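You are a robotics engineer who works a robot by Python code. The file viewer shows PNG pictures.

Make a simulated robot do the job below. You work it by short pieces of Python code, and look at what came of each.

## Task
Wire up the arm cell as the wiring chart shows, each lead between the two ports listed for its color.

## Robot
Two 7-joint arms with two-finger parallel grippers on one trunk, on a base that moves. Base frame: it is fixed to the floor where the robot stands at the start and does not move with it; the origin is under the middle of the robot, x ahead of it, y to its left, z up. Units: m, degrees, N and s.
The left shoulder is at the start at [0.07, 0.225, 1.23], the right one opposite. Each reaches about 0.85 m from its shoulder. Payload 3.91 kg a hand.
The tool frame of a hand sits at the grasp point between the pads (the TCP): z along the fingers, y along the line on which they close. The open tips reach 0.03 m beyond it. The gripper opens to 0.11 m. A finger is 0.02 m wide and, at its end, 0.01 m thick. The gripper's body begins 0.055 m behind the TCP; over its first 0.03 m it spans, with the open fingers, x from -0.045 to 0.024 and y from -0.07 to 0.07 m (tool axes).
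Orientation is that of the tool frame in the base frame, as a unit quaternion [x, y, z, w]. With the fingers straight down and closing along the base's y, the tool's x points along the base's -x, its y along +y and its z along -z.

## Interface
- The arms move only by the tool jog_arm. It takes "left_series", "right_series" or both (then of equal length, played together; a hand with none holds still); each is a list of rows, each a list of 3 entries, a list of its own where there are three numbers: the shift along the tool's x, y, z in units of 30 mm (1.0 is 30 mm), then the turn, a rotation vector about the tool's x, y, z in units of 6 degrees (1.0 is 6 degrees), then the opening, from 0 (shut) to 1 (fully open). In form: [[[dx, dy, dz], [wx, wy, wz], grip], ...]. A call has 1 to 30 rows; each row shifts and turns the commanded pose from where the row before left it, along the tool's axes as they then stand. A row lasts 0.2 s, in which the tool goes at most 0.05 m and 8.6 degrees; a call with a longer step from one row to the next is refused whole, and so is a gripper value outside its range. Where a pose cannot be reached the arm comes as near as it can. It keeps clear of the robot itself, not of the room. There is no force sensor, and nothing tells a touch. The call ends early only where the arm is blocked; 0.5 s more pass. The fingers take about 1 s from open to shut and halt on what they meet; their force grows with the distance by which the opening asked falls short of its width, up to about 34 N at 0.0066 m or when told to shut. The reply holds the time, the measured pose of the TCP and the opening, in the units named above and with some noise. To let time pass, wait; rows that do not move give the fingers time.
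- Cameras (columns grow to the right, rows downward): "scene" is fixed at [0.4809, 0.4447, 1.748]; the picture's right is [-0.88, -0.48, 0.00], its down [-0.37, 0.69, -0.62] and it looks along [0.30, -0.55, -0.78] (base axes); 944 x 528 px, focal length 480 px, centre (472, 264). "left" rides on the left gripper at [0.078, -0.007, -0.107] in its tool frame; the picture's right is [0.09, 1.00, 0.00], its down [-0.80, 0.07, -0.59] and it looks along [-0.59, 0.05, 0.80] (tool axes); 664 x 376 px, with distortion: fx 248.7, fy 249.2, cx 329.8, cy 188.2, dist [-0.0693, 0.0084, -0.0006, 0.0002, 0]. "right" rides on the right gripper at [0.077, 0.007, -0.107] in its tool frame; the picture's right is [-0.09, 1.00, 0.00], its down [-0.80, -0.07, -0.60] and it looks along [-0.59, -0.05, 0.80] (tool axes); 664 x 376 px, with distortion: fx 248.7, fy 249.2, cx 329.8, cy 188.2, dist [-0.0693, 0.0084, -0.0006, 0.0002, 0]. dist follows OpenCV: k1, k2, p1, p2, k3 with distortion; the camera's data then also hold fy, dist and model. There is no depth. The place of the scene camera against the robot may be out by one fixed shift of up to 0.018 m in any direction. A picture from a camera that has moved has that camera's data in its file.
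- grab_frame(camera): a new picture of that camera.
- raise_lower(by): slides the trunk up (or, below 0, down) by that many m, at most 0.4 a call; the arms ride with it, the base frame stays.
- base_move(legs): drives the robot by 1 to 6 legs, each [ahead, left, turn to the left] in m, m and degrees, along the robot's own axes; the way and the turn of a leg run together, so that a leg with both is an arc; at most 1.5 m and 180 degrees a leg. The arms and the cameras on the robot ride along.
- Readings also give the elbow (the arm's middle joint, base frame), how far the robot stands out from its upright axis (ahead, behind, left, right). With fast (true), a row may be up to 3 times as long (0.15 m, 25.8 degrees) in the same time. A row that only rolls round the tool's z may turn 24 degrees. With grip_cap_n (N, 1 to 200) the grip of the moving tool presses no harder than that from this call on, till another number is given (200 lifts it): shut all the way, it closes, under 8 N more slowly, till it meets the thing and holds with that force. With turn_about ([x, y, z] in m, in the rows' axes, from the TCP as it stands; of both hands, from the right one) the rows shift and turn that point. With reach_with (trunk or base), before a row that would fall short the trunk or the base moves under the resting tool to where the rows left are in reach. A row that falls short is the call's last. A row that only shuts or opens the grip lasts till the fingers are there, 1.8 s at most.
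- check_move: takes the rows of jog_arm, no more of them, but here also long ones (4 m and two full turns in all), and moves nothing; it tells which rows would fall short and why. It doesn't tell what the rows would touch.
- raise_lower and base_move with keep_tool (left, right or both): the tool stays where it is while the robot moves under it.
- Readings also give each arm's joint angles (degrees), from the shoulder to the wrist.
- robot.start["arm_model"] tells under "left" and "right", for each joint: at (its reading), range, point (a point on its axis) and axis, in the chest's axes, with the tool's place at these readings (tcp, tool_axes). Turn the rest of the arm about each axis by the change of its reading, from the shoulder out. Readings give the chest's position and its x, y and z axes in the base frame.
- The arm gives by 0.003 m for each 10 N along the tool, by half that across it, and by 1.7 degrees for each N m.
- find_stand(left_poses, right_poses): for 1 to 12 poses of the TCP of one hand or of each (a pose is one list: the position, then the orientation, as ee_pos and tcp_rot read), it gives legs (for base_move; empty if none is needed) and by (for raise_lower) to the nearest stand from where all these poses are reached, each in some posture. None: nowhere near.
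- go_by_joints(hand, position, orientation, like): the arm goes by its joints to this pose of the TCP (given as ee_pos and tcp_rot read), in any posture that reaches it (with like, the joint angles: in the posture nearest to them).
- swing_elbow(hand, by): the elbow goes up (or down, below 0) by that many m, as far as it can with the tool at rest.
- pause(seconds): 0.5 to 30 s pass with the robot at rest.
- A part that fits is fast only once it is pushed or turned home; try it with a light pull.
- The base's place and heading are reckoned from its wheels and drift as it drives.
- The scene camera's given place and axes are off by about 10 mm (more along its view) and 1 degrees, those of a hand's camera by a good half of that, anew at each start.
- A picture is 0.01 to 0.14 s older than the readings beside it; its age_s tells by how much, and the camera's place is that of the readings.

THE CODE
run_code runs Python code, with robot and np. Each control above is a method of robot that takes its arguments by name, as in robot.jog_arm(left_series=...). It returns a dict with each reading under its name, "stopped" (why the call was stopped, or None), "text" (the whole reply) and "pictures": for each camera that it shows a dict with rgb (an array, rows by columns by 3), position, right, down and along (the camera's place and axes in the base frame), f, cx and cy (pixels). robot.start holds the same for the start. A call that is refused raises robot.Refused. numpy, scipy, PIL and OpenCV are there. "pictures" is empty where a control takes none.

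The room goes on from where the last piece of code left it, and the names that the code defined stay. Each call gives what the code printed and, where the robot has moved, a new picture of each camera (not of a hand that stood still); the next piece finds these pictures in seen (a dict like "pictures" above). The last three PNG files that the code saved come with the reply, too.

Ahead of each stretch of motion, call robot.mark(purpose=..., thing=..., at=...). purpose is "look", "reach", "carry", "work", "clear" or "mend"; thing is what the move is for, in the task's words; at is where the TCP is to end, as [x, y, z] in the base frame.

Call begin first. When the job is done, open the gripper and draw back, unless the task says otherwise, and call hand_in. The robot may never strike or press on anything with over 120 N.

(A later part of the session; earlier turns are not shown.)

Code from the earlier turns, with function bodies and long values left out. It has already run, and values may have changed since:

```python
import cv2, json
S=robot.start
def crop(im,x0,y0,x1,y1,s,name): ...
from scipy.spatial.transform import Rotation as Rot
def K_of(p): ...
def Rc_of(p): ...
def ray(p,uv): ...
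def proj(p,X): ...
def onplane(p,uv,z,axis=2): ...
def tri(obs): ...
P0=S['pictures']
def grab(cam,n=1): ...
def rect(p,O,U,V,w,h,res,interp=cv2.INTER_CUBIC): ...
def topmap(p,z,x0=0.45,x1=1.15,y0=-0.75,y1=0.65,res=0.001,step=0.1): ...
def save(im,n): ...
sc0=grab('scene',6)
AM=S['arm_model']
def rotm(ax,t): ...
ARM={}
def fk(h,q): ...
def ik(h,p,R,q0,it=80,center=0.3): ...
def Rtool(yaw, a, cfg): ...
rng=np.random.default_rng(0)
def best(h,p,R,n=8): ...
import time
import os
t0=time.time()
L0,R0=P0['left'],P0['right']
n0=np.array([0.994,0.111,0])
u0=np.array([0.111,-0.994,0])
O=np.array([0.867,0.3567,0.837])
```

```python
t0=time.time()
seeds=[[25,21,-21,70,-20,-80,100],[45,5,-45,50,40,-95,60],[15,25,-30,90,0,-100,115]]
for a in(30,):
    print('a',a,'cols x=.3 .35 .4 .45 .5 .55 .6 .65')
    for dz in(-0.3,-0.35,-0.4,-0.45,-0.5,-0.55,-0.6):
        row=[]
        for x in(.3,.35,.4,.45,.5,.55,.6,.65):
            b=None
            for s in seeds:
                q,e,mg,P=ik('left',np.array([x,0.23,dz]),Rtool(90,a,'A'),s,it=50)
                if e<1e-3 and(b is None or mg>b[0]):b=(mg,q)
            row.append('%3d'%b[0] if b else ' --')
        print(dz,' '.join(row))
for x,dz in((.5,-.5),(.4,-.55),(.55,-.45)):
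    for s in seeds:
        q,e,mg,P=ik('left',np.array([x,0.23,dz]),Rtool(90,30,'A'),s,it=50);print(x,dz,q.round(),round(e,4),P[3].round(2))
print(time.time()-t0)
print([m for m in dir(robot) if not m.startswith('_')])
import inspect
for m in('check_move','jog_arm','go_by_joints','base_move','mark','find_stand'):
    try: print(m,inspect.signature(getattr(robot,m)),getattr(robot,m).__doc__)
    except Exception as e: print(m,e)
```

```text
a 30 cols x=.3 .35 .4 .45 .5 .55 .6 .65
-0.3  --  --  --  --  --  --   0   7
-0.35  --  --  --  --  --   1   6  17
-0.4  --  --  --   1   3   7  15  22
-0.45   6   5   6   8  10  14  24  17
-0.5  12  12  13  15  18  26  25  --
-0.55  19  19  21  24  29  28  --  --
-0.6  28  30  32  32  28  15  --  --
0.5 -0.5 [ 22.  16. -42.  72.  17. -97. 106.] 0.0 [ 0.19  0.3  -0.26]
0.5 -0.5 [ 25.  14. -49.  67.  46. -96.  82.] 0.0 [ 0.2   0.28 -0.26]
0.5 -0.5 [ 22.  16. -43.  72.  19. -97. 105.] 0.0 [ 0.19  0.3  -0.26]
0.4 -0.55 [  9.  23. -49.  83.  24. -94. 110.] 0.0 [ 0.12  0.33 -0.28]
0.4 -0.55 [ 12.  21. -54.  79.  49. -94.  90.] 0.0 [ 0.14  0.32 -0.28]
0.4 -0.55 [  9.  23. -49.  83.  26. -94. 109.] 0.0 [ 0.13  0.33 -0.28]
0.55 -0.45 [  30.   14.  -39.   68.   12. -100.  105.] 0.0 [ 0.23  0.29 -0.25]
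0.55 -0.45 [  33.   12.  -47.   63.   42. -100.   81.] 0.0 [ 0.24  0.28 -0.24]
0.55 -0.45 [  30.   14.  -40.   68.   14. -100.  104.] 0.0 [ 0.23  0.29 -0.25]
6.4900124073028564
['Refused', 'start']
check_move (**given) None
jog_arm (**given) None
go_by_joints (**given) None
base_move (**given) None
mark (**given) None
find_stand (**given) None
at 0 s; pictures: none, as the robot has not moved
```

```python
ST=dict(S)   # latest readings
LOG=[]
def upd(r):
    for k,v in r.items():
        if k not in('pictures',): ST[k]=v
    return r
def pose(h,r=None):
    r=r or ST
    return np.array(r[h+'_ee_pos'],float),Rot.from_quat(r[h+'_tcp_rot']).as_matrix()
def quat(R): return Rot.from_matrix(R).as_quat().tolist()
def leg_to(x,y,th):
    x0,y0,t0=ST['robot x, y, heading'];t=np.radians(t0);dt=np.radians(th-t0)
    d=np.array([[np.cos(t),np.sin(t)],[-np.sin(t),np.cos(t)]])@np.array([x-x0,y-y0])
    if abs(dt)>1e-6:
        M=np.array([[np.sin(dt),np.cos(dt)-1],[1-np.cos(dt),np.sin(dt)]])/dt
        d=np.linalg.solve(M,d)
    return [float(d[0]),float(d[1]),float(th-t0)]
for h,sg in(('left',1),('right',-1)):
    q0=np.array([25,21,-21,90,-20,-70,60.])
    for sd in([25,21,-21,90,-20,-70,60.],[25,21,21,90,-20,-70,60.],[25,21,21,90,20,70,60.],[25,21,21,90,-20,70,-60.]):
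        q,e,mg,P=ik(h,np.array([0.53,0.23*sg,-0.51]),Rtool(90*sg,30,'A'),sd)
        q2,e2,mg2,P2=ik(h,np.array([0.45,0.22*sg,-0.25]),Rtool(0,55,'A'),q)
        print(h,q.round(),round(e,4),P[3].round(2),'|',q2.round(),round(e2,4),P2[3].round(2))
    print([(round(m),q.round().astype(int).tolist(),e.round(2).tolist()) for m,q,e in best(h,[0.45,0.22*sg,-0.25],Rtool(0,55,'A'),12)])
print(leg_to(0.338,-0.402,6.4))
```

```text
left [ 28.   9. -44.  58.  37. -91.  87.] 0.0 [ 0.22  0.26 -0.26] | [  6.  74. -33. 140. -13. -60.  88.] 0.0 [ 0.09  0.51 -0.09]
left [ 28.  10. -44.  58.  35. -91.  89.] 0.0 [ 0.22  0.26 -0.26] | [  7.  75. -34. 140. -13. -60.  89.] 0.0 [ 0.09  0.51 -0.09]
left [ 29.   6. -44.  53.  51. -89.  73.] 0.0 [ 0.22  0.24 -0.25] | [ -8.  66. -19. 140. -12. -60.  78.] 0.0 [ 0.07  0.5  -0.13]
left [ 29.   6. -44.  53.  52. -89.  73.] 0.0 [ 0.22  0.24 -0.25] | [ -9.  65. -18. 140. -12. -60.  76.] 0.0 [ 0.06  0.5  -0.13]
[(4, [70, 80, -98, 140, -14, -59, 104], [0.13, 0.52, -0.03]), (4, [36, 80, -64, 140, -14, -59, 97], [0.11, 0.52, -0.05]), (4, [22, 78, -49, 140, -14, -59, 94], [0.11, 0.52, -0.07]), (4, [-14, 58, -13, 140, -10, -61, 67], [0.04, 0.48, -0.16]), (4, [-24, 4, -3, 140, 5, -61, -1], [-0.04, 0.24, -0.28]), (4, [-24, 6, -3, 140, 5, -61, 2], [-0.04, 0.26, -0.28]), (4, [-24, 6, -3, 140, 5, -61, 3], [-0.04, 0.26, -0.28]), (4, [-24, 6, -4, 140, 5, -61, 3], [-0.04, 0.26, -0.28]), (4, [-24, 9, -4, 140, 4, -61, 6], [-0.03, 0.27, -0.28])]
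right [ 28.  10. -43.  58.  36. -91.  87.] 0.0 [ 0.22 -0.26 -0.26] | [  4.  74. -31. 140. -13. -59.  88.] 0.0 [ 0.09 -0.51 -0.09]
right [ 27.  10. -43.  58.  35. -91.  89.] 0.0 [ 0.22 -0.26 -0.26] | [  5.  75. -33. 140. -13. -59.  88.] 0.0 [ 0.09 -0.51 -0.09]
right [ 29.   6. -43.  53.  51. -89.  73.] 0.0 [ 0.22 -0.24 -0.25] | [ -9.  66. -18. 140. -12. -60.  78.] 0.0 [ 0.06 -0.5  -0.13]
right [ 29.   6. -43.  53.  52. -89.  72.] 0.0 [ 0.22 -0.24 -0.25] | [-10.  65. -17. 140. -12. -60.  77.] 0.0 [ 0.06 -0.49 -0.13]
[(4, [24, 79, -51, 140, -13, -59, 94], [0.11, -0.52, -0.06]), (4, [4, 74, -31, 140, -13, -59, 88], [0.09, -0.51, -0.09]), (4, [62, 81, -90, 140, -13, -58, 101], [0.12, -0.52, -0.03]), (4, [71, 81, -99, 140, -13, -58, 103], [0.13, -0.52, -0.02]), (4, [-49, 123, 18, 140, -12, -57, 131], [0.2, -0.47, 0.1]), (4, [-24, 10, -2, 140, 1, -61, 9], [-0.03, -0.27, -0.28]), (4, [-24, 15, -3, 140, -1, -61, 16], [-0.03, -0.3, -0.27])]
[0.31476838126870205, -0.4183433444776154, 6.5]
at 0 s; pictures: none, as the robot has not moved
```

```python
VIEWS=[]   # stored hand pictures with the tool pose that goes with them
def snap(h,n=3,tag=''):
    rs=[robot.grab_frame(camera=h) for i in range(n)]
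    ps=[r['pictures'][h] for r in rs]
    p=dict(ps[-1]); 
    p['rgb']=np.clip(np.mean([q['rgb'].astype(float) for q in ps],0)+.5,0,255).astype(np.uint8)
    for k in('position','right','down','along'): p[k]=np.mean([q[k] for q in ps],0)
    p['tag']=tag;p['hand']=h;p['raw']=rs[-1]
    if h+'_ee_pos' in rs[-1]:
        upd(rs[-1])
        p['tp']=np.mean([r[h+'_ee_pos'] for r in rs],0);p['tR']=Rot.from_quat([r[h+'_tcp_rot'] for r in rs]).mean().as_matrix()
        p['w']=np.mean([r[h+'_width'] for r in rs])
    p['base']=list(ST['robot x, y, heading'])
    VIEWS.append(p);return p
a=snap('left',4,'start');b=snap('right',4,'start')
print(a['raw']['text'])
print([robot.grab_frame(camera='left')['pictures']['left']['position'] for i in range(4)])
QR={}
for h,sg in(('left',1),('right',-1)):
    q,e,mg,P=ik(h,np.array([0.57,0.22*sg,-0.25]),Rtool(0,58,'A'),[22,16,-25,100,0,-70,50])
    QR[h]=q;print(h,q.round(),e,P[3])
robot.mark(purpose='look',thing='wiring chart and ports',at=[0.575,-0.22,1.135])
r=upd(robot.raise_lower(by=0.155));print(r['text'])
snap('left',3,'raised');snap('right',3,'raised')
for h,sg in(('right',-1),('left',1)):
    robot.mark(purpose='look',thing='wiring chart and ports',at=[0.575,0.22*sg,1.135])
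    r=upd(robot.go_by_joints(hand=h,position=[0.575,0.22*sg,1.135],orientation=quat(Rtool(0,58,'A')),like=QR[h].tolist()))
    print(r['text'])
```

```text
taken
[array([0.3631, 0.0428, 1.133 ]), array([0.3631, 0.0428, 1.133 ]), array([0.3631, 0.0428, 1.133 ]), array([0.3631, 0.0428, 1.133 ])]
left [  5.  32. -14. 118. -13. -58.  45.] 3.839851916742983e-16 [ 0.1059  0.3829 -0.2532]
right [  4.  32. -14. 118. -13. -58.  45.] 4.559545704085554e-16 [ 0.1047 -0.3799 -0.2532]
clock: 2.5
left_ee_pos: [0.4408, 0.0478, 1.1789]
left_tcp_rot: [0.0, 1.0, 0.001, -0.002]
left_width: 0.1098
left_joint angles: [107.8, 22.3, -99.4, 103.3, -83.8, 15.4, 170.4]
left_elbow: [0.3398, 0.3229, 1.4716]
right_ee_pos: [0.4122, -0.3036, 1.2093]
right_tcp_rot: [0.0, 1.0, 0.001, -0.002]
right_width: 0.1099
right_joint angles: [-22.0, 131.9, 22.1, 121.0, -63.0, 29.0, 144.5]
right_elbow: [0.1662, -0.4417, 1.5686]
trunk travel left (down, up): [-0.88, 0.06]
robot x, y, heading: [0.0009, -0.0018, -0.1]
stands out: [0.487, 0.265, 0.382, 0.526]
chest position: [0.0054, -0.002, 1.3855]
chest axes: [[1.0, 0.0, -0.0042], [0.0, 1.0, 0.0011], [0.0042, -0.0011, 1.0]]
clock: 6.2
left_ee_pos: [0.4408, 0.0487, 1.1806]
left_tcp_rot: [0.0, 1.0, 0.001, -0.001]
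left_width: 0.1098
left_joint angles: [107.9, 22.3, -99.5, 103.3, -83.7, 15.4, 170.5]
left_elbow: [0.3398, 0.3229, 1.4716]
right_ee_pos: [0.577, -0.2212, 1.1354]
right_tcp_rot: [-0.001, 0.873, -0.001, 0.487]
right_width: 0.1099
right_joint angles: [9.0, 42.6, -20.7, 119.0, -15.3, -57.2, 58.6]
right_elbow: [0.1212, -0.4206, 1.166]
trunk travel left (down, up): [-0.88, 0.06]
robot x, y, heading: [0.0009, -0.0018, -0.1]
stands out: [0.607, 0.265, 0.382, 0.504]
chest position: [0.0069, -0.0022, 1.3838]
chest axes: [[1.0, 0.0, -0.0038], [0.0, 1.0, 0.0008], [0.0038, -0.0008, 1.0]]
clock: 10.7
left_ee_pos: [0.5749, 0.219, 1.135]
left_tcp_rot: [0.002, 0.874, -0.001, 0.485]
left_width: 0.1098
left_joint angles: [9.3, 43.0, -20.8, 119.2, -16.3, -57.2, 60.0]
left_elbow: [0.1221, 0.4239, 1.1665]
right_ee_pos: [0.5765, -0.2202, 1.1333]
right_tcp_rot: [0.0, 0.874, -0.002, 0.486]
right_width: 0.1099
right_joint angles: [9.2, 42.7, -20.8, 119.0, -15.6, -57.2, 59.1]
right_elbow: [0.1264, -0.4229, 1.1645]
trunk travel left (down, up): [-0.88, 0.06]
robot x, y, heading: [0.0009, -0.0018, -0.1]
stands out: [0.607, 0.265, 0.505, 0.503]
chest position: [0.0036, 0.0002, 1.3847]
chest axes: [[1.0, 0.0, -0.0032], [0.0, 1.0, 0.0], [0.0032, 0.0, 1.0]]
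at 11 s; pictures: scene, right, left
```

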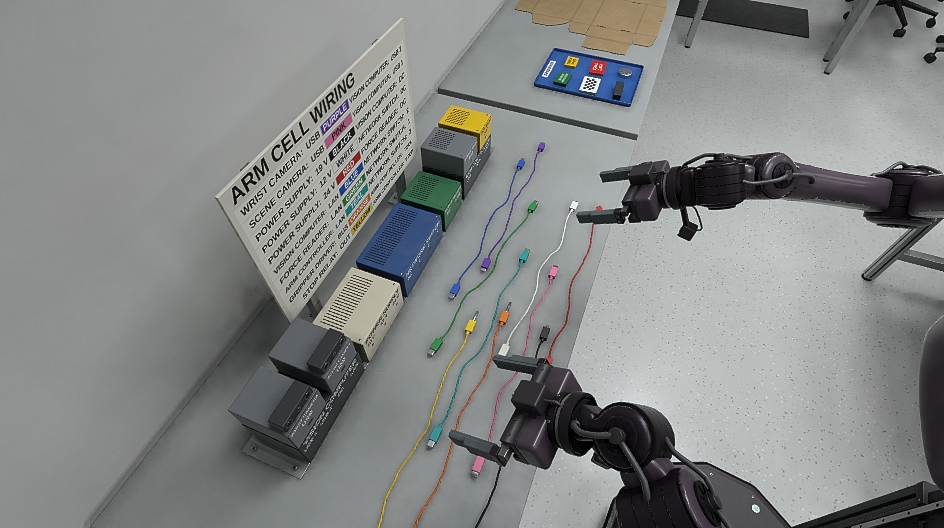

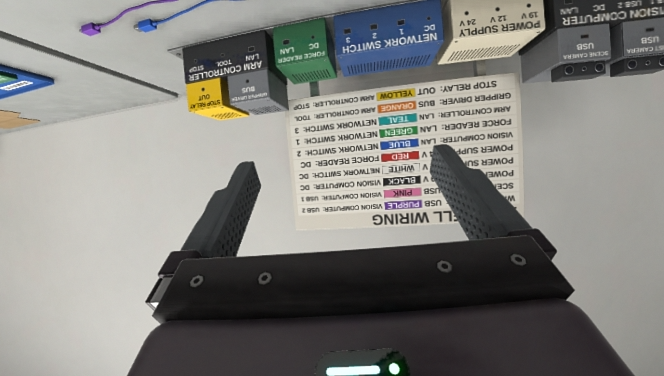

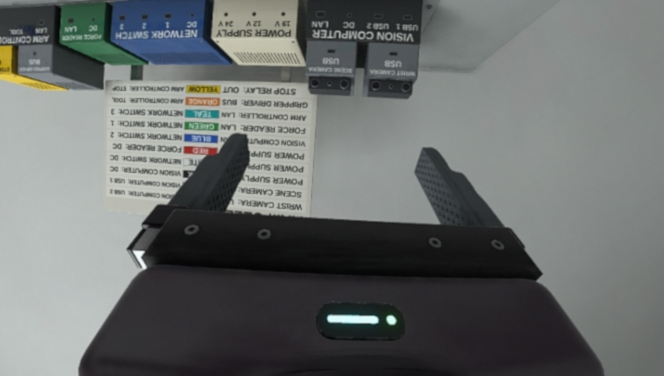

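```python
def snap(h,n=3,tag=''):
    ps=[robot.grab_frame(camera=h)['pictures'][h] for i in range(n)]
    p=dict(ps[-1]); 
    p['rgb']=np.clip(np.mean([q['rgb'].astype(float) for q in ps],0)+.5,0,255).astype(np.uint8)
    for k in('position','right','down','along'): p[k]=np.mean([q[k] for q in ps],0)
    p['tag']=tag;p['hand']=h
    p['tp'],p['tR']=pose(h);p['w']=ST[h+'_width']
    p['base']=list(ST['robot x, y, heading'])
    VIEWS.append(p);return p
L1=snap('left',5,'ready');R1=snap('right',5,'ready')
for p,r in((P0['left'],S),(P0['right'],S),(L1,ST),(R1,ST)):
    h='left' if p is L1 or p is P0['left'] else 'right'
    tp,tR=pose(h,r)
    print(h,tR.T@(p['position']-tp),(tR.T@Rc_of(p)).T.round(4).tolist())
print(ST['left_tcp_rot'],ST['left_ee_pos'])
def up(im): return np.ascontiguousarray(im[::-1,::-1])
def cropu(p,x0,y0,x1,y1,s):
    return up(cv2.resize(p['rgb'][y0:y1,x0:x1],None,fx=s,fy=s,interpolation=cv2.INTER_CUBIC))
save(cropu(R1,280,70,530,235,5),'a.png')
save(cropu(L1,95,70,325,220,5),'b.png')
save(np.vstack([rect(p,O-0.05*u0+[0,0,0.18],u0,[0,0,-1],1.05,0.22,0.0007) for p in(L1,R1)]),'c.png')
```

```text
left [ 0.0785 -0.0057 -0.1071] [[0.088, 0.9961, -0.0002], [-0.8, 0.0705, -0.5959], [-0.5935, 0.0526, 0.8031]]
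right [ 0.0768  0.007  -0.1068] [[-0.0876, 0.9962, 0.0007], [-0.8009, -0.07, -0.5947], [-0.5924, -0.0527, 0.8039]]
left [ 0.0768 -0.0054 -0.1062] [[0.0865, 0.9963, -0.0016], [-0.8005, 0.0685, -0.5954], [-0.5931, 0.0528, 0.8034]]
right [ 0.0758  0.0065 -0.1082] [[-0.0875, 0.9962, -0.0026], [-0.801, -0.0719, -0.5943], [-0.5922, -0.05, 0.8042]]
[0.002, 0.874, -0.001, 0.485] [0.5749, 0.219, 1.135]
at 11 s; pictures: a.png, b.png, c.png
```

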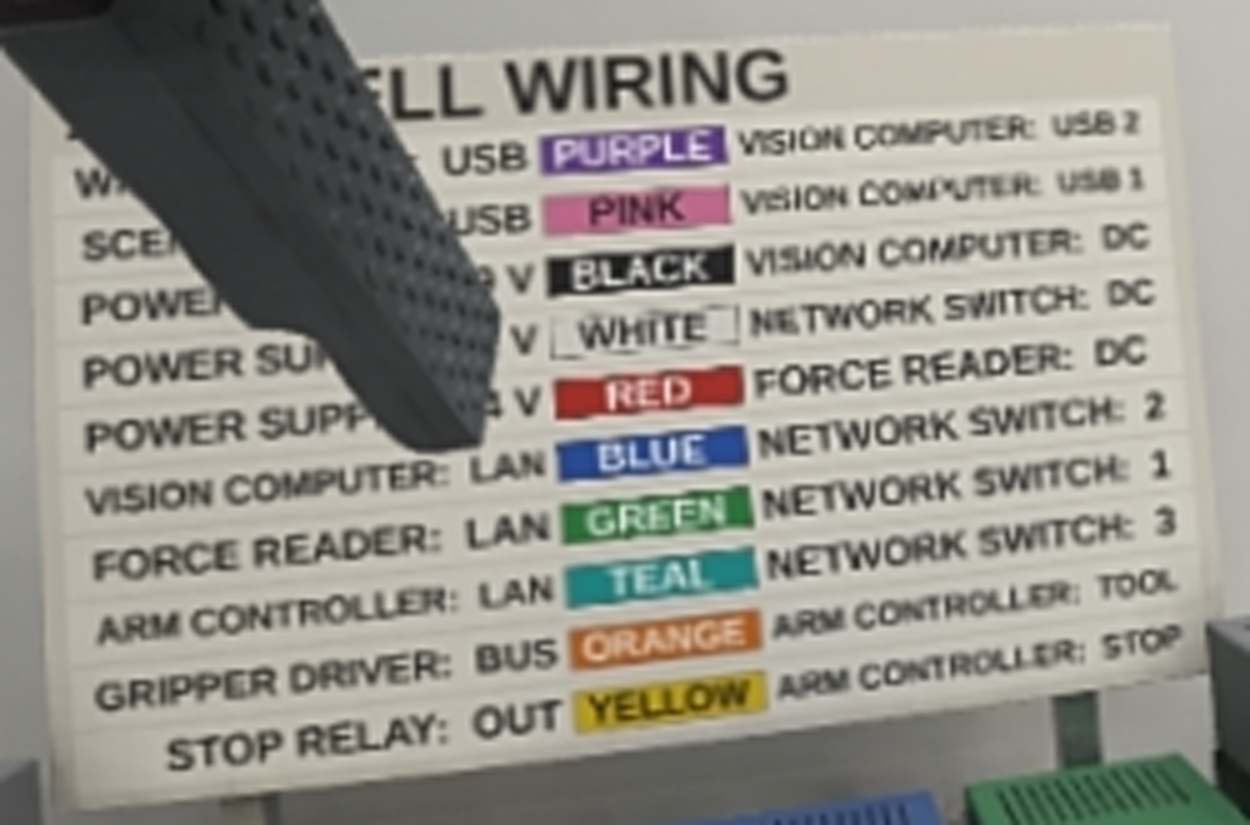

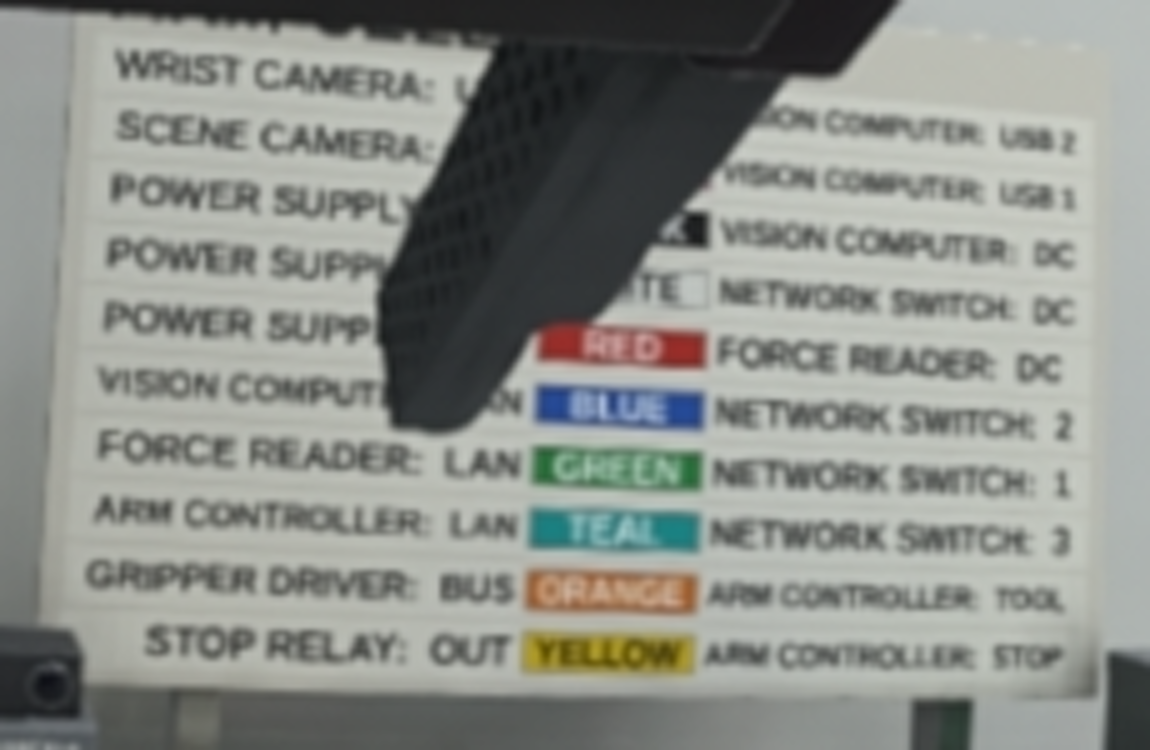

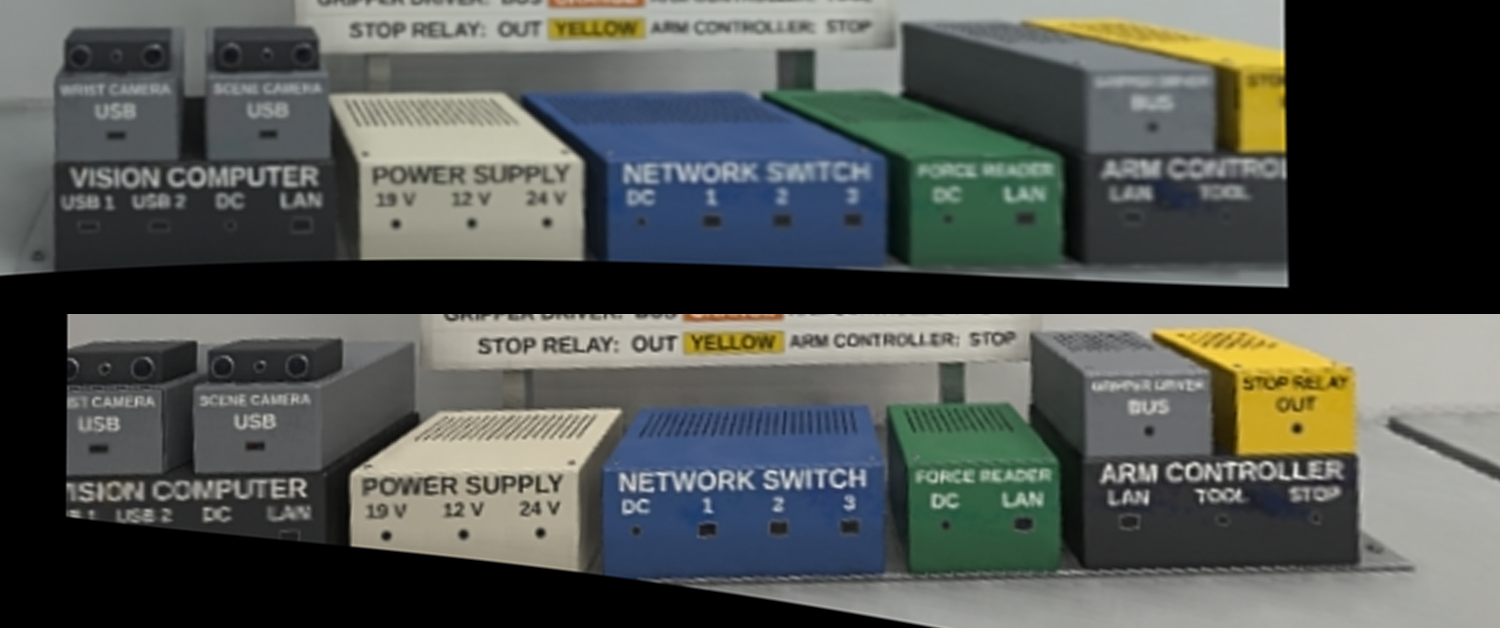

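```python
PAIRS=[]
def note_mount():
    for h in('left','right'):
        p=robot.grab_frame(camera=h)['pictures'][h];tp,tR=pose(h)
        PAIRS.append((h,tR.T@(p['position']-tp),tR.T@Rc_of(p)))
for p,r,h in((P0['left'],S,'left'),(P0['right'],S,'right')):
    tp,tR=pose(h,r);PAIRS.append((h,tR.T@(p['position']-tp),tR.T@Rc_of(p)))
note_mount()
sc1=grab('scene',5)
tgt=O-0.61*n0+0.695*u0
robot.mark(purpose='reach',thing='blue lead',at=[0.82,-0.11,0.87])
r=upd(robot.base_move(legs=[leg_to(tgt[0],tgt[1],6.4)]));print(r['text'])
note_mount()
L2=snap('left',5,'stand1');R2=snap('right',5,'stand1')
print(robot.grab_frame(camera='left').keys())
for h,t,R in PAIRS: print(h,t)
```

```text
clock: 14.3
left_ee_pos: [0.8907, -0.1199, 1.1348]
left_tcp_rot: [-0.046, 0.873, 0.026, 0.485]
left_width: 0.1098
left_joint angles: [9.3, 43.0, -20.8, 119.3, -16.3, -57.2, 60.0]
left_elbow: [0.4196, 0.0361, 1.1671]
right_ee_pos: [0.9395, -0.5558, 1.134]
right_tcp_rot: [-0.047, 0.874, 0.027, 0.484]
right_width: 0.1099
right_joint angles: [9.2, 42.3, -20.2, 118.9, -16.6, -57.2, 59.6]
right_elbow: [0.5108, -0.8028, 1.1645]
trunk travel left (down, up): [-0.88, 0.06]
robot x, y, heading: [0.3404, -0.3951, 6.5]
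stands out: [0.608, 0.265, 0.504, 0.502]
chest position: [0.3486, -0.3987, 1.3852]
chest axes: [[0.9941, 0.1087, -0.0035], [-0.1087, 0.9941, 0.0004], [0.0036, 0.0, 1.0]]
dict_keys(['stopped', 'text', 'taken', 'pictures'])
left [ 0.0785 -0.0057 -0.1071]
right [ 0.0768  0.007  -0.1068]
left [ 0.0768 -0.0054 -0.1062]
right [ 0.0758  0.0065 -0.1082]
left [ 0.0768 -0.006  -0.1078]
right [ 0.077   0.0056 -0.1062]
at 14 s; pictures: scene, right, left
```

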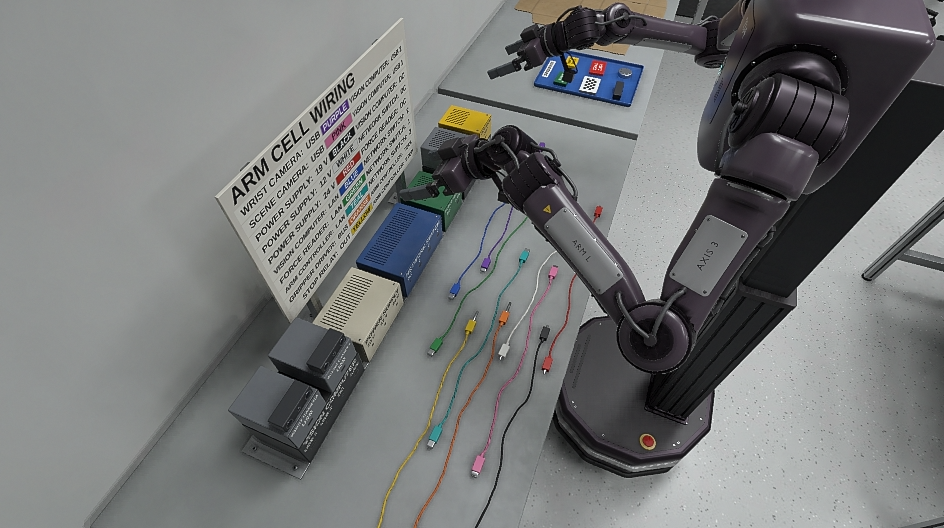

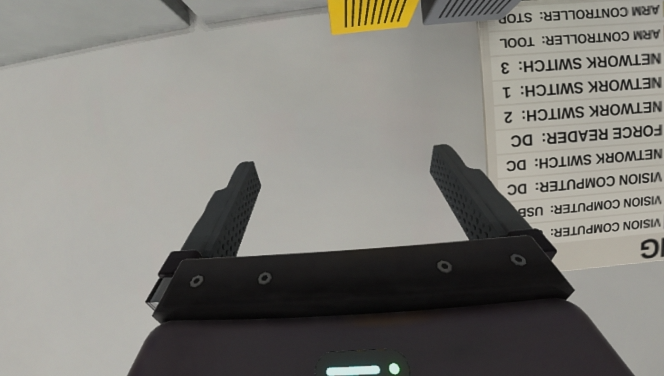

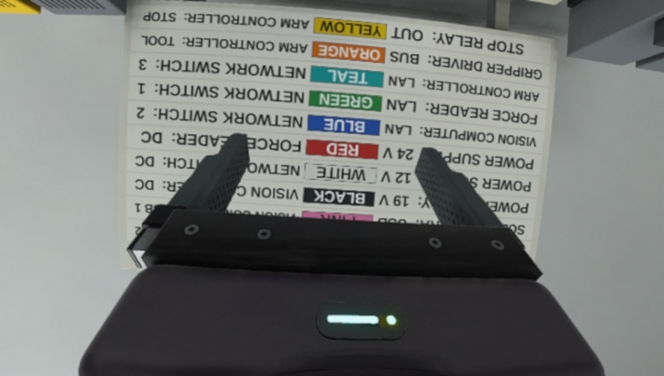

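```python
from scipy.optimize import least_squares
for i,v in enumerate(VIEWS): print(i,v['hand'],v['tag'],v['position'])
Z=np.array([0,0,1.])
def gray(im): return cv2.cvtColor(im,cv2.COLOR_RGB2GRAY).astype(np.float32)
def subpeak(r):
    _,mx,_,(x,y)=cv2.minMaxLoc(r);dx=dy=0
    if 0<x<r.shape[1]-1: dx=.5*(r[y,x-1]-r[y,x+1])/(r[y,x-1]-2*r[y,x]+r[y,x+1]-1e-12)
    if 0<y<r.shape[0]-1: dy=.5*(r[y-1,x]-r[y+1,x])/(r[y-1,x]-2*r[y,x]+r[y+1,x]-1e-12)
    return x+dx,y+dy,mx
def match(ref,Xr,p,Xp,U,V,w,h,srch,res=0.0005,blur=1.0):
    # patch of ref around Xr (on plane U,V) found in p near Xp; gives the pixel in p
    T=rect(ref,Xr-U*w/2-V*h/2,U,V,w,h,res).astype(np.float32)
    I=rect(p,Xp-U*(w/2+srch)-V*(h/2+srch),U,V,w+2*srch,h+2*srch,res).astype(np.float32)
    T=cv2.GaussianBlur(T,(0,0),blur);I=cv2.GaussianBlur(I,(0,0),blur)
    r=cv2.matchTemplate(I,T,cv2.TM_CCOEFF_NORMED);x,y,mx=subpeak(r)
    X=Xp+U*(x*res-srch)+V*(y*res-srch)
    return proj(p,X),mx,X
print('yellow patch',tri([(L1,(206,89.5)),(R1,(396,94.5))]),tri([(L1,(206,89.5)),(R1,(396,94.5)),(L2,(350.5,28))]))
print('green patch',tri([(L1,(201.5,126.3)),(R1,(399,132.5))]))
Oc=O+0.165*n0
save(np.vstack([rect(p,Oc+0.15*u0+[0,0,0.44],u0,-Z,0.72,0.36,0.001) for p in(L1,R1,L2)]),'a.png')
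save(np.vstack([topmap(p,0.84,0.45,1.0,-0.75,0.55) for p in VIEWS[2:4]]),'b.png')
```

```text
0 left start [0.3631 0.0428 1.133 ]
1 right start [ 0.3347 -0.2981  1.1607]
2 left raised [0.3636 0.0406 1.2869]
3 right raised [ 0.3351 -0.2976  1.3144]
4 left ready [0.4441 0.2142 1.126 ]
5 right ready [ 0.4446 -0.2135  1.126 ]
6 left stand1 [ 0.76   -0.1398  1.1265]
7 right stand1 [ 0.8088 -0.5644  1.1251]
yellow patch (array([ 1.055 , -0.0705,  0.9594]), [array([0. , 0.8]), array([ 0. , -0.8])]) (array([ 1.0609, -0.0746,  0.957 ]), [array([-0.5,  0.4]), array([-2.3, -0.9]), array([5.1, 2.1])])
green patch (array([ 1.0437, -0.0714,  1.0503]), [array([-0. ,  1.2]), array([-0. , -1.2])])
at 14 s; pictures: a.png, b.png
```

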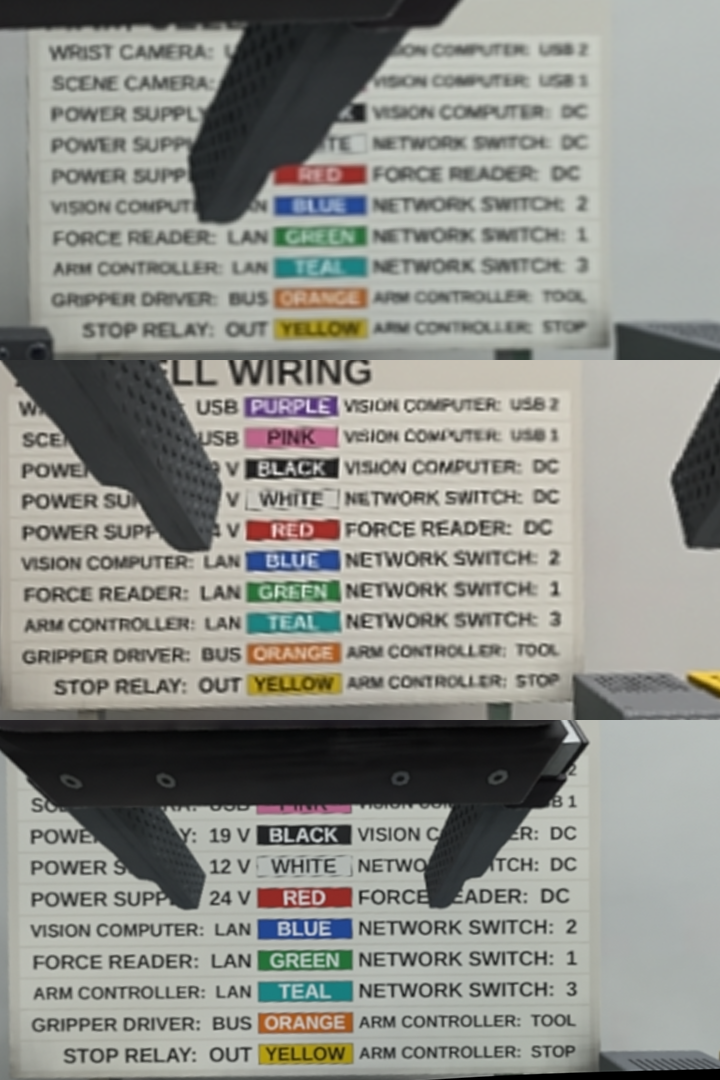

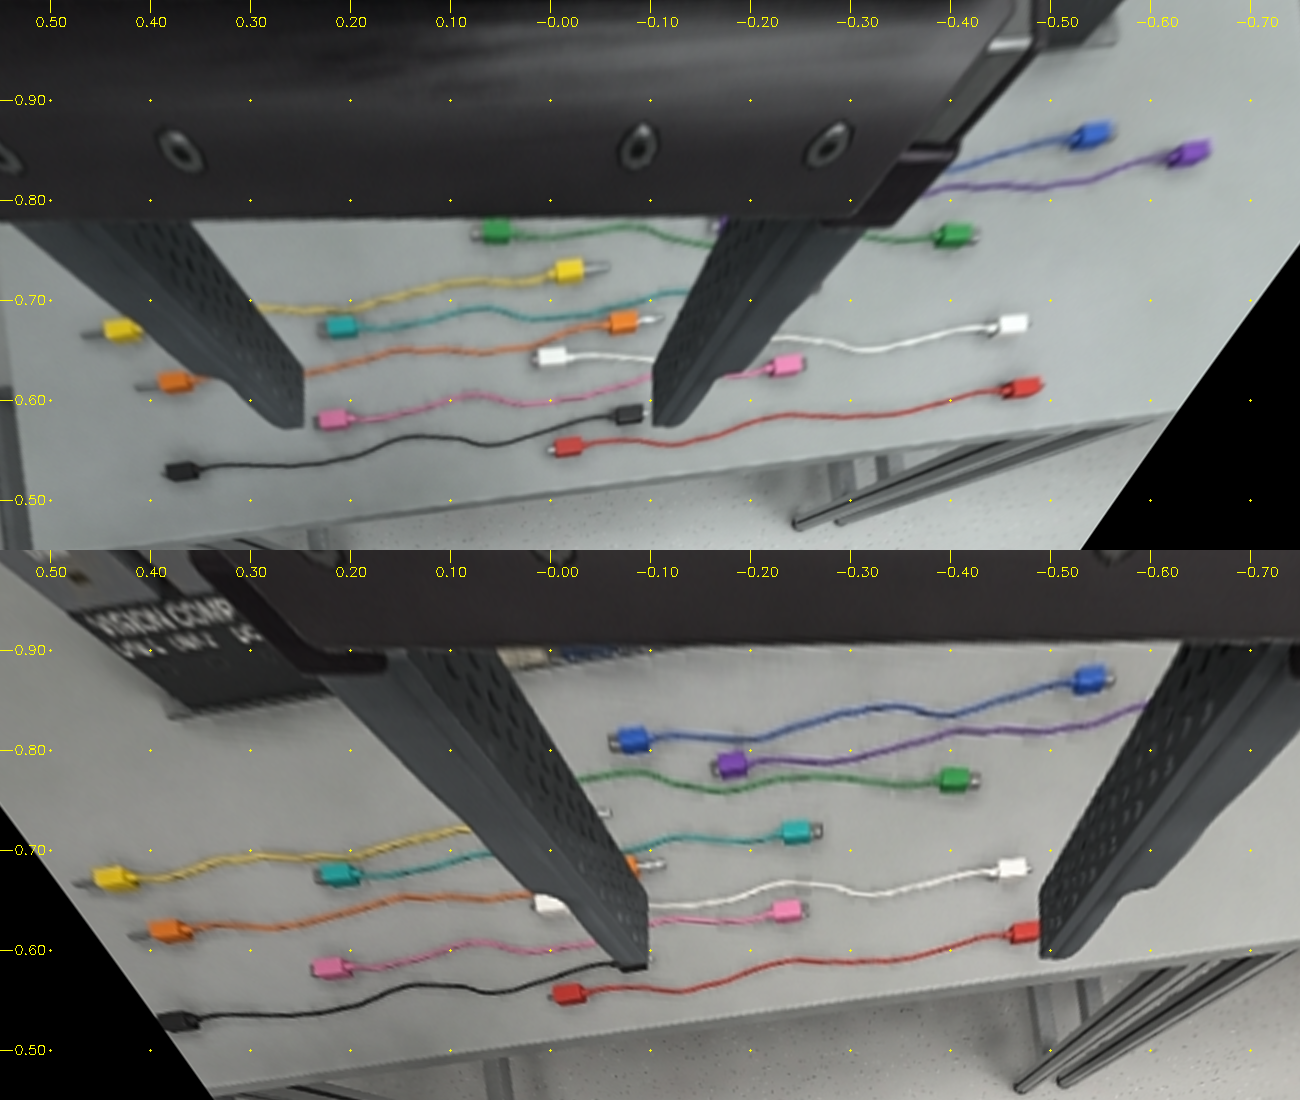

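```python
HUE=dict(blue=222,purple=272,green=135,yellow=50,teal=178,orange=22,pink=328,red=2)
def colmask(im,col):
    f=im.astype(np.float32)/255
    hsv=cv2.cvtColor(f,cv2.COLOR_RGB2HSV)
    dh=np.abs((hsv[...,0]-HUE[col]+180)%360-180)
    ch=hsv[...,1]*hsv[...,2]
    return ch*(dh<(13 if col in('orange','red') else 20))
def plugcent(p,col,X,rad=0.04,s=6):
    c=proj(p,X);d=np.linalg.norm(X-p['position']);mpp=d/p['f']
    if (X-p['position'])@p['along']<0.05: return None
    r=int(rad/mpp*1.2)+2;x0,y0=int(c[0])-r,int(c[1])-r
    H,W=p['rgb'].shape[:2]
    if c[0]<12 or c[1]<8 or c[0]>W-12 or c[1]>H-8: return None
    pad=cv2.copyMakeBorder(p['rgb'],200,200,200,200,cv2.BORDER_CONSTANT)
    im=cv2.resize(pad[y0+200:y0+200+2*r,x0+200:x0+200+2*r],None,fx=s,fy=s,interpolation=cv2.INTER_CUBIC)
    m=colmask(im,col)
    if m.max()<0.12: return None
    b=(m>0.42*m.max()).astype(np.uint8)
    k=int(0.009/mpp*s)|1
    b=cv2.morphologyEx(b,cv2.MORPH_OPEN,cv2.getStructuringElement(cv2.MORPH_ELLIPSE,(k,k)))
    n,lab,st,ce=cv2.connectedComponentsWithStats(b)
    if n<2:return None
    i=1+np.argmax(st[1:,4])
    return (ce[i]+.5)/s-.5+[x0,y0],st[i,4]*(mpp/s)**2*1e6
PL0={'blueL':(0.810,-0.084),'blueR':(0.868,-0.54),'purpleL':(0.785,-0.183),'purpleR':(0.848,-0.638),'greenL':(0.77,0.054),'greenR':(0.768,-0.403),
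'yellowL':(0.671,0.432),'yellowR':(0.732,-0.02),'tealL':(0.674,0.21),'tealR':(0.718,-0.246),'orangeL':(0.619,0.377),'orangeR':(0.68,-0.074),
'pinkL':(0.581,0.218),'pinkR':(0.637,-0.237),'redL':(0.555,-0.018),'redR':(0.616,-0.473)}
V8=VIEWS[:8]
OBS=[]  # (view, name, uv, sigma)
tiles=[]
for nm,xy in PL0.items():
    row=[]
    for i,p in enumerate(V8[:6]+[sc0]):
        X=np.r_[xy,0.84]
        if p is sc0: X=X+[0.012,-0.012+0.05*xy[1],0]
        o=plugcent(p,nm[:-1],X)
        t=np.zeros((60,90,3),np.uint8)
        if o is not None:
            uv,ar=o
            M=np.float32([[3,0,45-3*uv[0]],[0,3,30-3*uv[1]]]);t=cv2.warpAffine(p['rgb'],M,(90,60),flags=cv2.INTER_CUBIC)
            cv2.circle(t,(45,30),1,(0,0,0),-1);cv2.putText(t,'%d'%ar,(0,10),0,.35,(255,255,0))
            OBS.append([p,nm,uv,0.6,i])
        row.append(t)
    tiles.append(np.hstack(row))
save(np.hstack([np.vstack(tiles[:8]),np.vstack(tiles[8:])]),'a.png')
print(list(PL0))
```

```text
['blueL', 'blueR', 'purpleL', 'purpleR', 'greenL', 'greenR', 'yellowL', 'yellowR', 'tealL', 'tealR', 'orangeL', 'orangeR', 'pinkL', 'pinkR', 'redL', 'redR']
at 14 s; pictures: a.png
```

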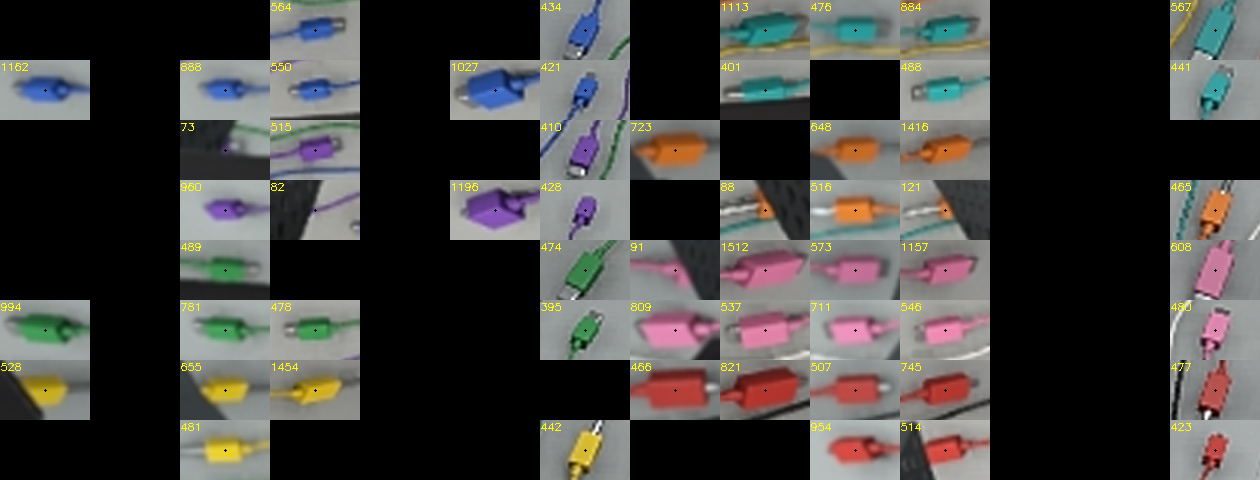

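```python
bad={('purpleL',2),('purpleR',3),('yellowL',0),('orangeR',1),('orangeR',3),('pinkL',0)}
OBS=[o for o in OBS if (o[1],o[4]) not in bad]
# port seeds: pixel in the rectified face strips (left view, right view)
PS=dict(wrist=((116,134),(98,134)),scene=((268,133),(256,132)),usb1=((89,227),None),usb2=((160,226),None),vdc=((230,225),None),vlan=((302,225),(290,223)),
 v19=((396,223),(387,221)),v12=((472,222),(464,220)),v24=((547,222),(541,218)),ndc=((641,221),(636,217)),n1=((712,220),(708,215)),n2=((783,220),(779,214)),n3=((853,219),(849,212)),
 fdc=((948,218),(946,211)),flan=((1025,217),(1024,209)),alan=((1132,217),(1129,207)),tool=((1226,216),(1222,206)),stop=(None,(1315,204)),bus=((1152,127),(1149,117)),out=(None,(1297,114)))
f2X=lambda px:O-0.05*u0+[0,0,0.18]+u0*px[0]*0.0007-Z*px[1]*0.0007
OB2=[]
for nm,(l,r) in PS.items():
    ref,Xr=(R1,f2X(r)) if (r is not None and nm not in('wrist','scene','vlan')) else (L1,f2X(l))
    off=Z*0.009
    OB2.append([ref,nm,proj(ref,Xr+off),0.3,-1])
    for p,px in((L1,l),(R1,r)):
        if p is ref or px is None: continue
        uv,mx,X=match(ref,Xr+off,p,f2X(px)+off,u0,-Z,0.036,0.03,0.005)
        if mx>.8:OB2.append([p,nm,uv,0.3,-1])
    for i,p in((0,V8[0]),(1,V8[1]),(2,V8[2]),(3,V8[3]),(6,sc0)):
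        Xs=Xr+off
        if p is sc0: Xs=Xs+u0*(0.012+0.03*((Xr-O)@u0))-Z*0.013
        uv,mx,X=match(ref,Xr+off,p,Xs,u0,-Z,0.04,0.034,0.014,blur=3)
        if mx>.72:
            OB2.append([p,nm,uv,0.7,i]);print(nm,i,round(mx,2),np.round([(X-Xs)@u0,(X-Xs)[2]],4))
# chart points
c2X=lambda px:Oc+0.15*u0+[0,0,0.44]+u0*px[0]*0.001-Z*px[1]*0.001
for k,px in enumerate([(304,335),(304,272),(304,210),(110,335),(100,272),(560,335),(560,272),(560,210),(440,303),(430,240),(220,303),(560,148)]):
    Xr=c2X(px);nm='ch%d'%k
    OB2.append([L2,nm,proj(L2,Xr),0.3,-1])
    for p,d in((L1,(17,-5)),(R1,(-11,-8)),(R2,(0,0))):
        uv,mx,X=match(L2,Xr,p,c2X((px[0]+d[0],px[1]+d[1])),u0,-Z,0.07,0.036,0.022,res=0.001,blur=1.5)
        if mx>.85:OB2.append([p,nm,uv,0.3,-1]);print(nm,p['hand'],p['tag'],round(mx,2),np.round([(X-Xr)@u0,(X-Xr)[2]],4))
```

```text
wrist 1 0.74 [-0.014  -0.0021]
wrist 3 0.78 [-0.014  -0.0041]
scene 1 0.96 [-0.014  -0.0012]
usb1 1 0.79 [-0.0103 -0.003 ]
usb1 3 0.76 [-0.0089 -0.0061]
usb2 1 0.85 [-0.014  -0.0028]
usb2 2 0.75 [-0.0133 -0.014 ]
usb2 3 0.79 [-0.014  -0.0055]
vdc 1 0.88 [-0.014  -0.0028]
vdc 3 0.82 [-0.014 -0.005]
n1 6 0.77 [-0.0026  0.014 ]
n2 6 0.77 [-0.0047  0.014 ]
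n3 6 0.8 [-0.0059  0.014 ]
fdc 6 0.77 [-0.0059  0.014 ]
flan 6 0.8 [-0.0048  0.014 ]
alan 6 0.81 [-0.0054  0.014 ]
tool 0 0.92 [ 0.0004 -0.01  ]
tool 6 0.82 [-0.0032  0.014 ]
stop 0 0.94 [-0.0002 -0.0099]
stop 2 0.86 [ 0.0045 -0.0096]
bus 6 0.77 [-0.0045  0.014 ]
out 0 0.95 [-0.0003 -0.0095]
out 2 0.93 [ 0.0043 -0.0097]
ch0 left ready 0.98 [0.0153 0.0049]
ch0 right ready 0.98 [-0.0113  0.0097]
ch1 left ready 0.96 [0.0152 0.0041]
ch1 right ready 0.98 [-0.0117  0.009 ]
ch2 left ready 0.95 [0.0156 0.0034]
ch2 right ready 0.97 [-0.0119  0.0082]
ch3 left ready 0.95 [0.0186 0.0053]
ch3 right ready 0.97 [-0.0094  0.0087]
ch4 left ready 0.95 [0.0189 0.0045]
ch4 right ready 0.98 [-0.0094  0.008 ]
ch5 left ready 0.95 [0.011  0.0048]
ch5 right ready 0.93 [-0.0158  0.0112]
ch6 left ready 0.94 [0.0111 0.0038]
ch6 right ready 0.97 [-0.0159  0.01  ]
ch7 left ready 0.95 [0.0112 0.003 ]
ch7 right ready 0.97 [-0.0164  0.0091]
ch8 left ready 0.94 [0.0129 0.0044]
ch8 right ready 0.97 [-0.0136  0.0101]
ch9 left ready 0.93 [0.0133 0.0034]
ch9 right ready 0.96 [-0.0137  0.0091]
ch10 left ready 0.95 [0.0167 0.0046]
ch10 right ready 0.97 [-0.0106  0.0088]
ch11 left ready 0.94 [0.0113 0.002 ]
ch11 right ready 0.97 [-0.0168  0.0078]
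at 14 s; pictures: none, as the robot has not moved
```

```python
OB2=[o for o in OB2 if o[4]==-1]
for nm,(l,r) in PS.items():
    ref,Xr=(R1,f2X(r)) if (r is not None and nm not in('wrist','scene','vlan')) else (L1,f2X(l))
    off=Z*0.009
    for i,p in((0,V8[0]),(1,V8[1]),(2,V8[2]),(3,V8[3]),(6,sc0)):
        Xs=Xr+off
        if p is sc0: Xs=Xs+u0*(0.008+0.03*((Xr-O)@u0))-Z*(-0.001+0.009*((Xr-O)@u0))
        elif i in(1,3): Xs=Xs-u0*0.012+Z*0.003
        else: Xs=Xs+Z*0.009
        uv,mx,X=match(ref,Xr+off,p,Xs,u0,-Z,0.04,0.034,0.012,blur=3)
        d=np.array([(X-Xs)@u0,(X-Xs)[2]])
        if mx>.8 and np.abs(d).max()<0.0115:
            OB2.append([p,nm,uv,0.7,i]);print(nm,i,round(mx,2),d)
ALL=OBS+OB2
def corr(p,m,dr=None):
    # m: rotvec (camera axes), shift (camera axes); dr: base drift x,y,yaw about the base's place
    q=dict(p);R=Rc_of(p);t=p['position']+R@m[3:6];R=R@Rot.from_rotvec(m[:3]).as_matrix()
    if dr is not None:
        b=np.r_[p['base'][:2],0];Rz=rotm(Z,dr[2]);t=Rz@(t-b)+b+np.r_[dr[:2],0];R=Rz@R
    q['position']=t;q['right'],q['down'],q['along']=R.T
    return q
names=sorted({o[1] for o in ALL if sum(k[1]==o[1] for k in ALL)>=2})
ALL=[o for o in ALL if o[1] in names]
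X0=np.array([tri([(o[0],o[2]) for o in ALL if o[1]==n])[0] for n in names])
views=[]
for o in ALL:
    if not any(o[0] is v for v in views):views.append(o[0])
grp=[(v,np.array([names.index(o[1]) for o in ALL if o[0] is v]),np.array([o[2] for o in ALL if o[0] is v]),np.array([o[3] for o in ALL if o[0] is v])) for v in views]
ipl=[i for i,n in enumerate(names) if n in PL0];ipo=[i for i,n in enumerate(names) if n in PS]
def res(x):
    m={'left':x[0:6],'right':x[6:12],None:x[12:18]};dr=x[18:21];zt,yaw,dd=x[21:24];X=x[24:].reshape(-1,3)
    r=[]
    for v,ii,uv,sg in grp:
        q=corr(v,m[v.get('hand')],dr if v.get('tag')=='stand1' else None)
        r.append(((np.atleast_2d(proj(q,X[ii]))-uv)/sg[:,None]).ravel())
    r+= [x[0:3]/0.008,x[3:6]/0.004,x[6:9]/0.008,x[9:12]/0.004,x[12:15]/0.017,x[15:18]/0.015,dr/[.02,.02,.02],(X[ipl,2]-zt)/0.0007,(X[ipo,0]*np.cos(yaw)+X[ipo,1]*np.sin(yaw)-dd)/0.0005]
    return np.concatenate(r)
x0=np.r_[np.zeros(21),0.84,0.111,0.89,X0.ravel()]
sol=least_squares(res,x0,loss='soft_l1',x_scale='jac')
x=sol.x;C=np.linalg.inv(sol.jac.T@sol.jac);sd=np.sqrt(np.diag(C))
for nm,a,b in(('L',0,6),('R',6,12),('S',12,18),('drift',18,21),('zt,yaw,d',21,24)): print(nm,x[a:b],sd[a:b])
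print('rms',np.sqrt(np.mean(sol.fun**2)),len(sol.fun),np.degrees(x[22]))
PT=dict(zip(names,x[24:].reshape(-1,3)))
for n in names:
    if not n.startswith('ch'):print(n,PT[n])
MOUNT={'left':x[0:6].copy(),'right':x[6:12].copy(),None:x[12:18].copy()}
```

```text
wrist 1 0.82 [-0.0055 -0.0053]
wrist 3 0.98 [-0.0077 -0.0072]
wrist 6 0.97 [0.005  0.0051]
scene 1 0.99 [-0.0037 -0.0042]
scene 6 0.96 [0.0031 0.0068]
usb1 1 0.97 [-0.0084 -0.0059]
usb1 3 0.94 [-0.0087 -0.009 ]
usb1 6 0.97 [0.0051 0.0048]
usb2 1 0.98 [-0.0061 -0.0059]
usb2 3 0.94 [-0.0072 -0.0087]
usb2 6 0.96 [0.0047 0.005 ]
vdc 1 0.98 [-0.0048 -0.0058]
vdc 3 0.93 [-0.0053 -0.0082]
vdc 6 0.96 [0.0038 0.0059]
vlan 6 0.95 [0.0028 0.0067]
v19 6 0.94 [0.0087 0.0061]
v12 6 0.93 [0.0069 0.0065]
v24 6 0.93 [0.005  0.0065]
ndc 6 0.88 [0.004  0.0067]
n1 6 0.85 [0.0012 0.0062]
n2 6 0.86 [-0.0006  0.0069]
n3 6 0.84 [-0.0019  0.0064]
fdc 6 0.92 [-0.0023  0.0081]
flan 6 0.92 [-0.0012  0.0082]
alan 6 0.87 [-0.0017  0.0081]
tool 6 0.85 [0.0002 0.0081]
bus 6 0.94 [-0.0007  0.0093]
L [-0.0001  0.0075  0.0072  0.0008  0.0052 -0.0064] [0.0014 0.0015 0.0011 0.003  0.0011 0.0009]
R [-0.0041 -0.0044  0.0113 -0.0011 -0.0058 -0.0043] [0.0027 0.0014 0.0012 0.0031 0.0014 0.0009]
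S [-0.0121 -0.0109 -0.0058  0.0025  0.0085  0.0018] [0.0038 0.0048 0.0032 0.0053 0.0048 0.0031]
drift [-0.0042  0.0044 -0.0001] [0.0015 0.0025 0.0027]
zt,yaw,d [0.8299 0.1245 0.8983] [0.0017 0.0019 0.002 ]
rms 0.35367637057427814 349 7.135936663524354
alan [ 0.953  -0.381   0.8716]
blueL [ 0.8218 -0.0841  0.83  ]
blueR [ 0.8775 -0.5505  0.8298]
bus [ 0.9548 -0.3962  0.9353]
fdc [ 0.9368 -0.2517  0.8714]
flan [ 0.9437 -0.3067  0.8718]
greenL [0.7855 0.0581 0.83  ]
greenR [ 0.777  -0.4107  0.83  ]
n1 [ 0.916  -0.085   0.8718]
n2 [ 0.9221 -0.1347  0.8717]
n3 [ 0.9283 -0.1835  0.872 ]
ndc [ 0.9097 -0.0353  0.8715]
orangeL [0.6312 0.3969 0.83  ]
orangeR [ 0.6894 -0.0706  0.8299]
pinkL [0.5902 0.2284 0.83  ]
pinkR [ 0.6433 -0.2374  0.8298]
purpleL [ 0.7951 -0.1853  0.83  ]
purpleR [ 0.857  -0.6507  0.8298]
redL [ 0.561  -0.0147  0.8301]
redR [ 0.6185 -0.4806  0.8299]
scene [0.8769 0.2257 0.9366]
tealL [0.6867 0.2201 0.83  ]
tealR [ 0.7236 -0.2476  0.8298]
tool [ 0.9613 -0.4474  0.8711]
usb1 [0.8614 0.3508 0.8716]
usb2 [0.8676 0.3013 0.8718]
v12 [0.8948 0.0835 0.8718]
v19 [0.8882 0.1363 0.8722]
v24 [0.9015 0.0305 0.8721]
vdc [0.8737 0.2525 0.872 ]
vlan [0.8799 0.2023 0.8716]
wrist [0.8638 0.3315 0.9367]
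yellowL [0.6854 0.4526 0.83  ]
yellowR [ 0.7433 -0.015   0.8299]
at 14 s; pictures: none, as the robot has not moved
```

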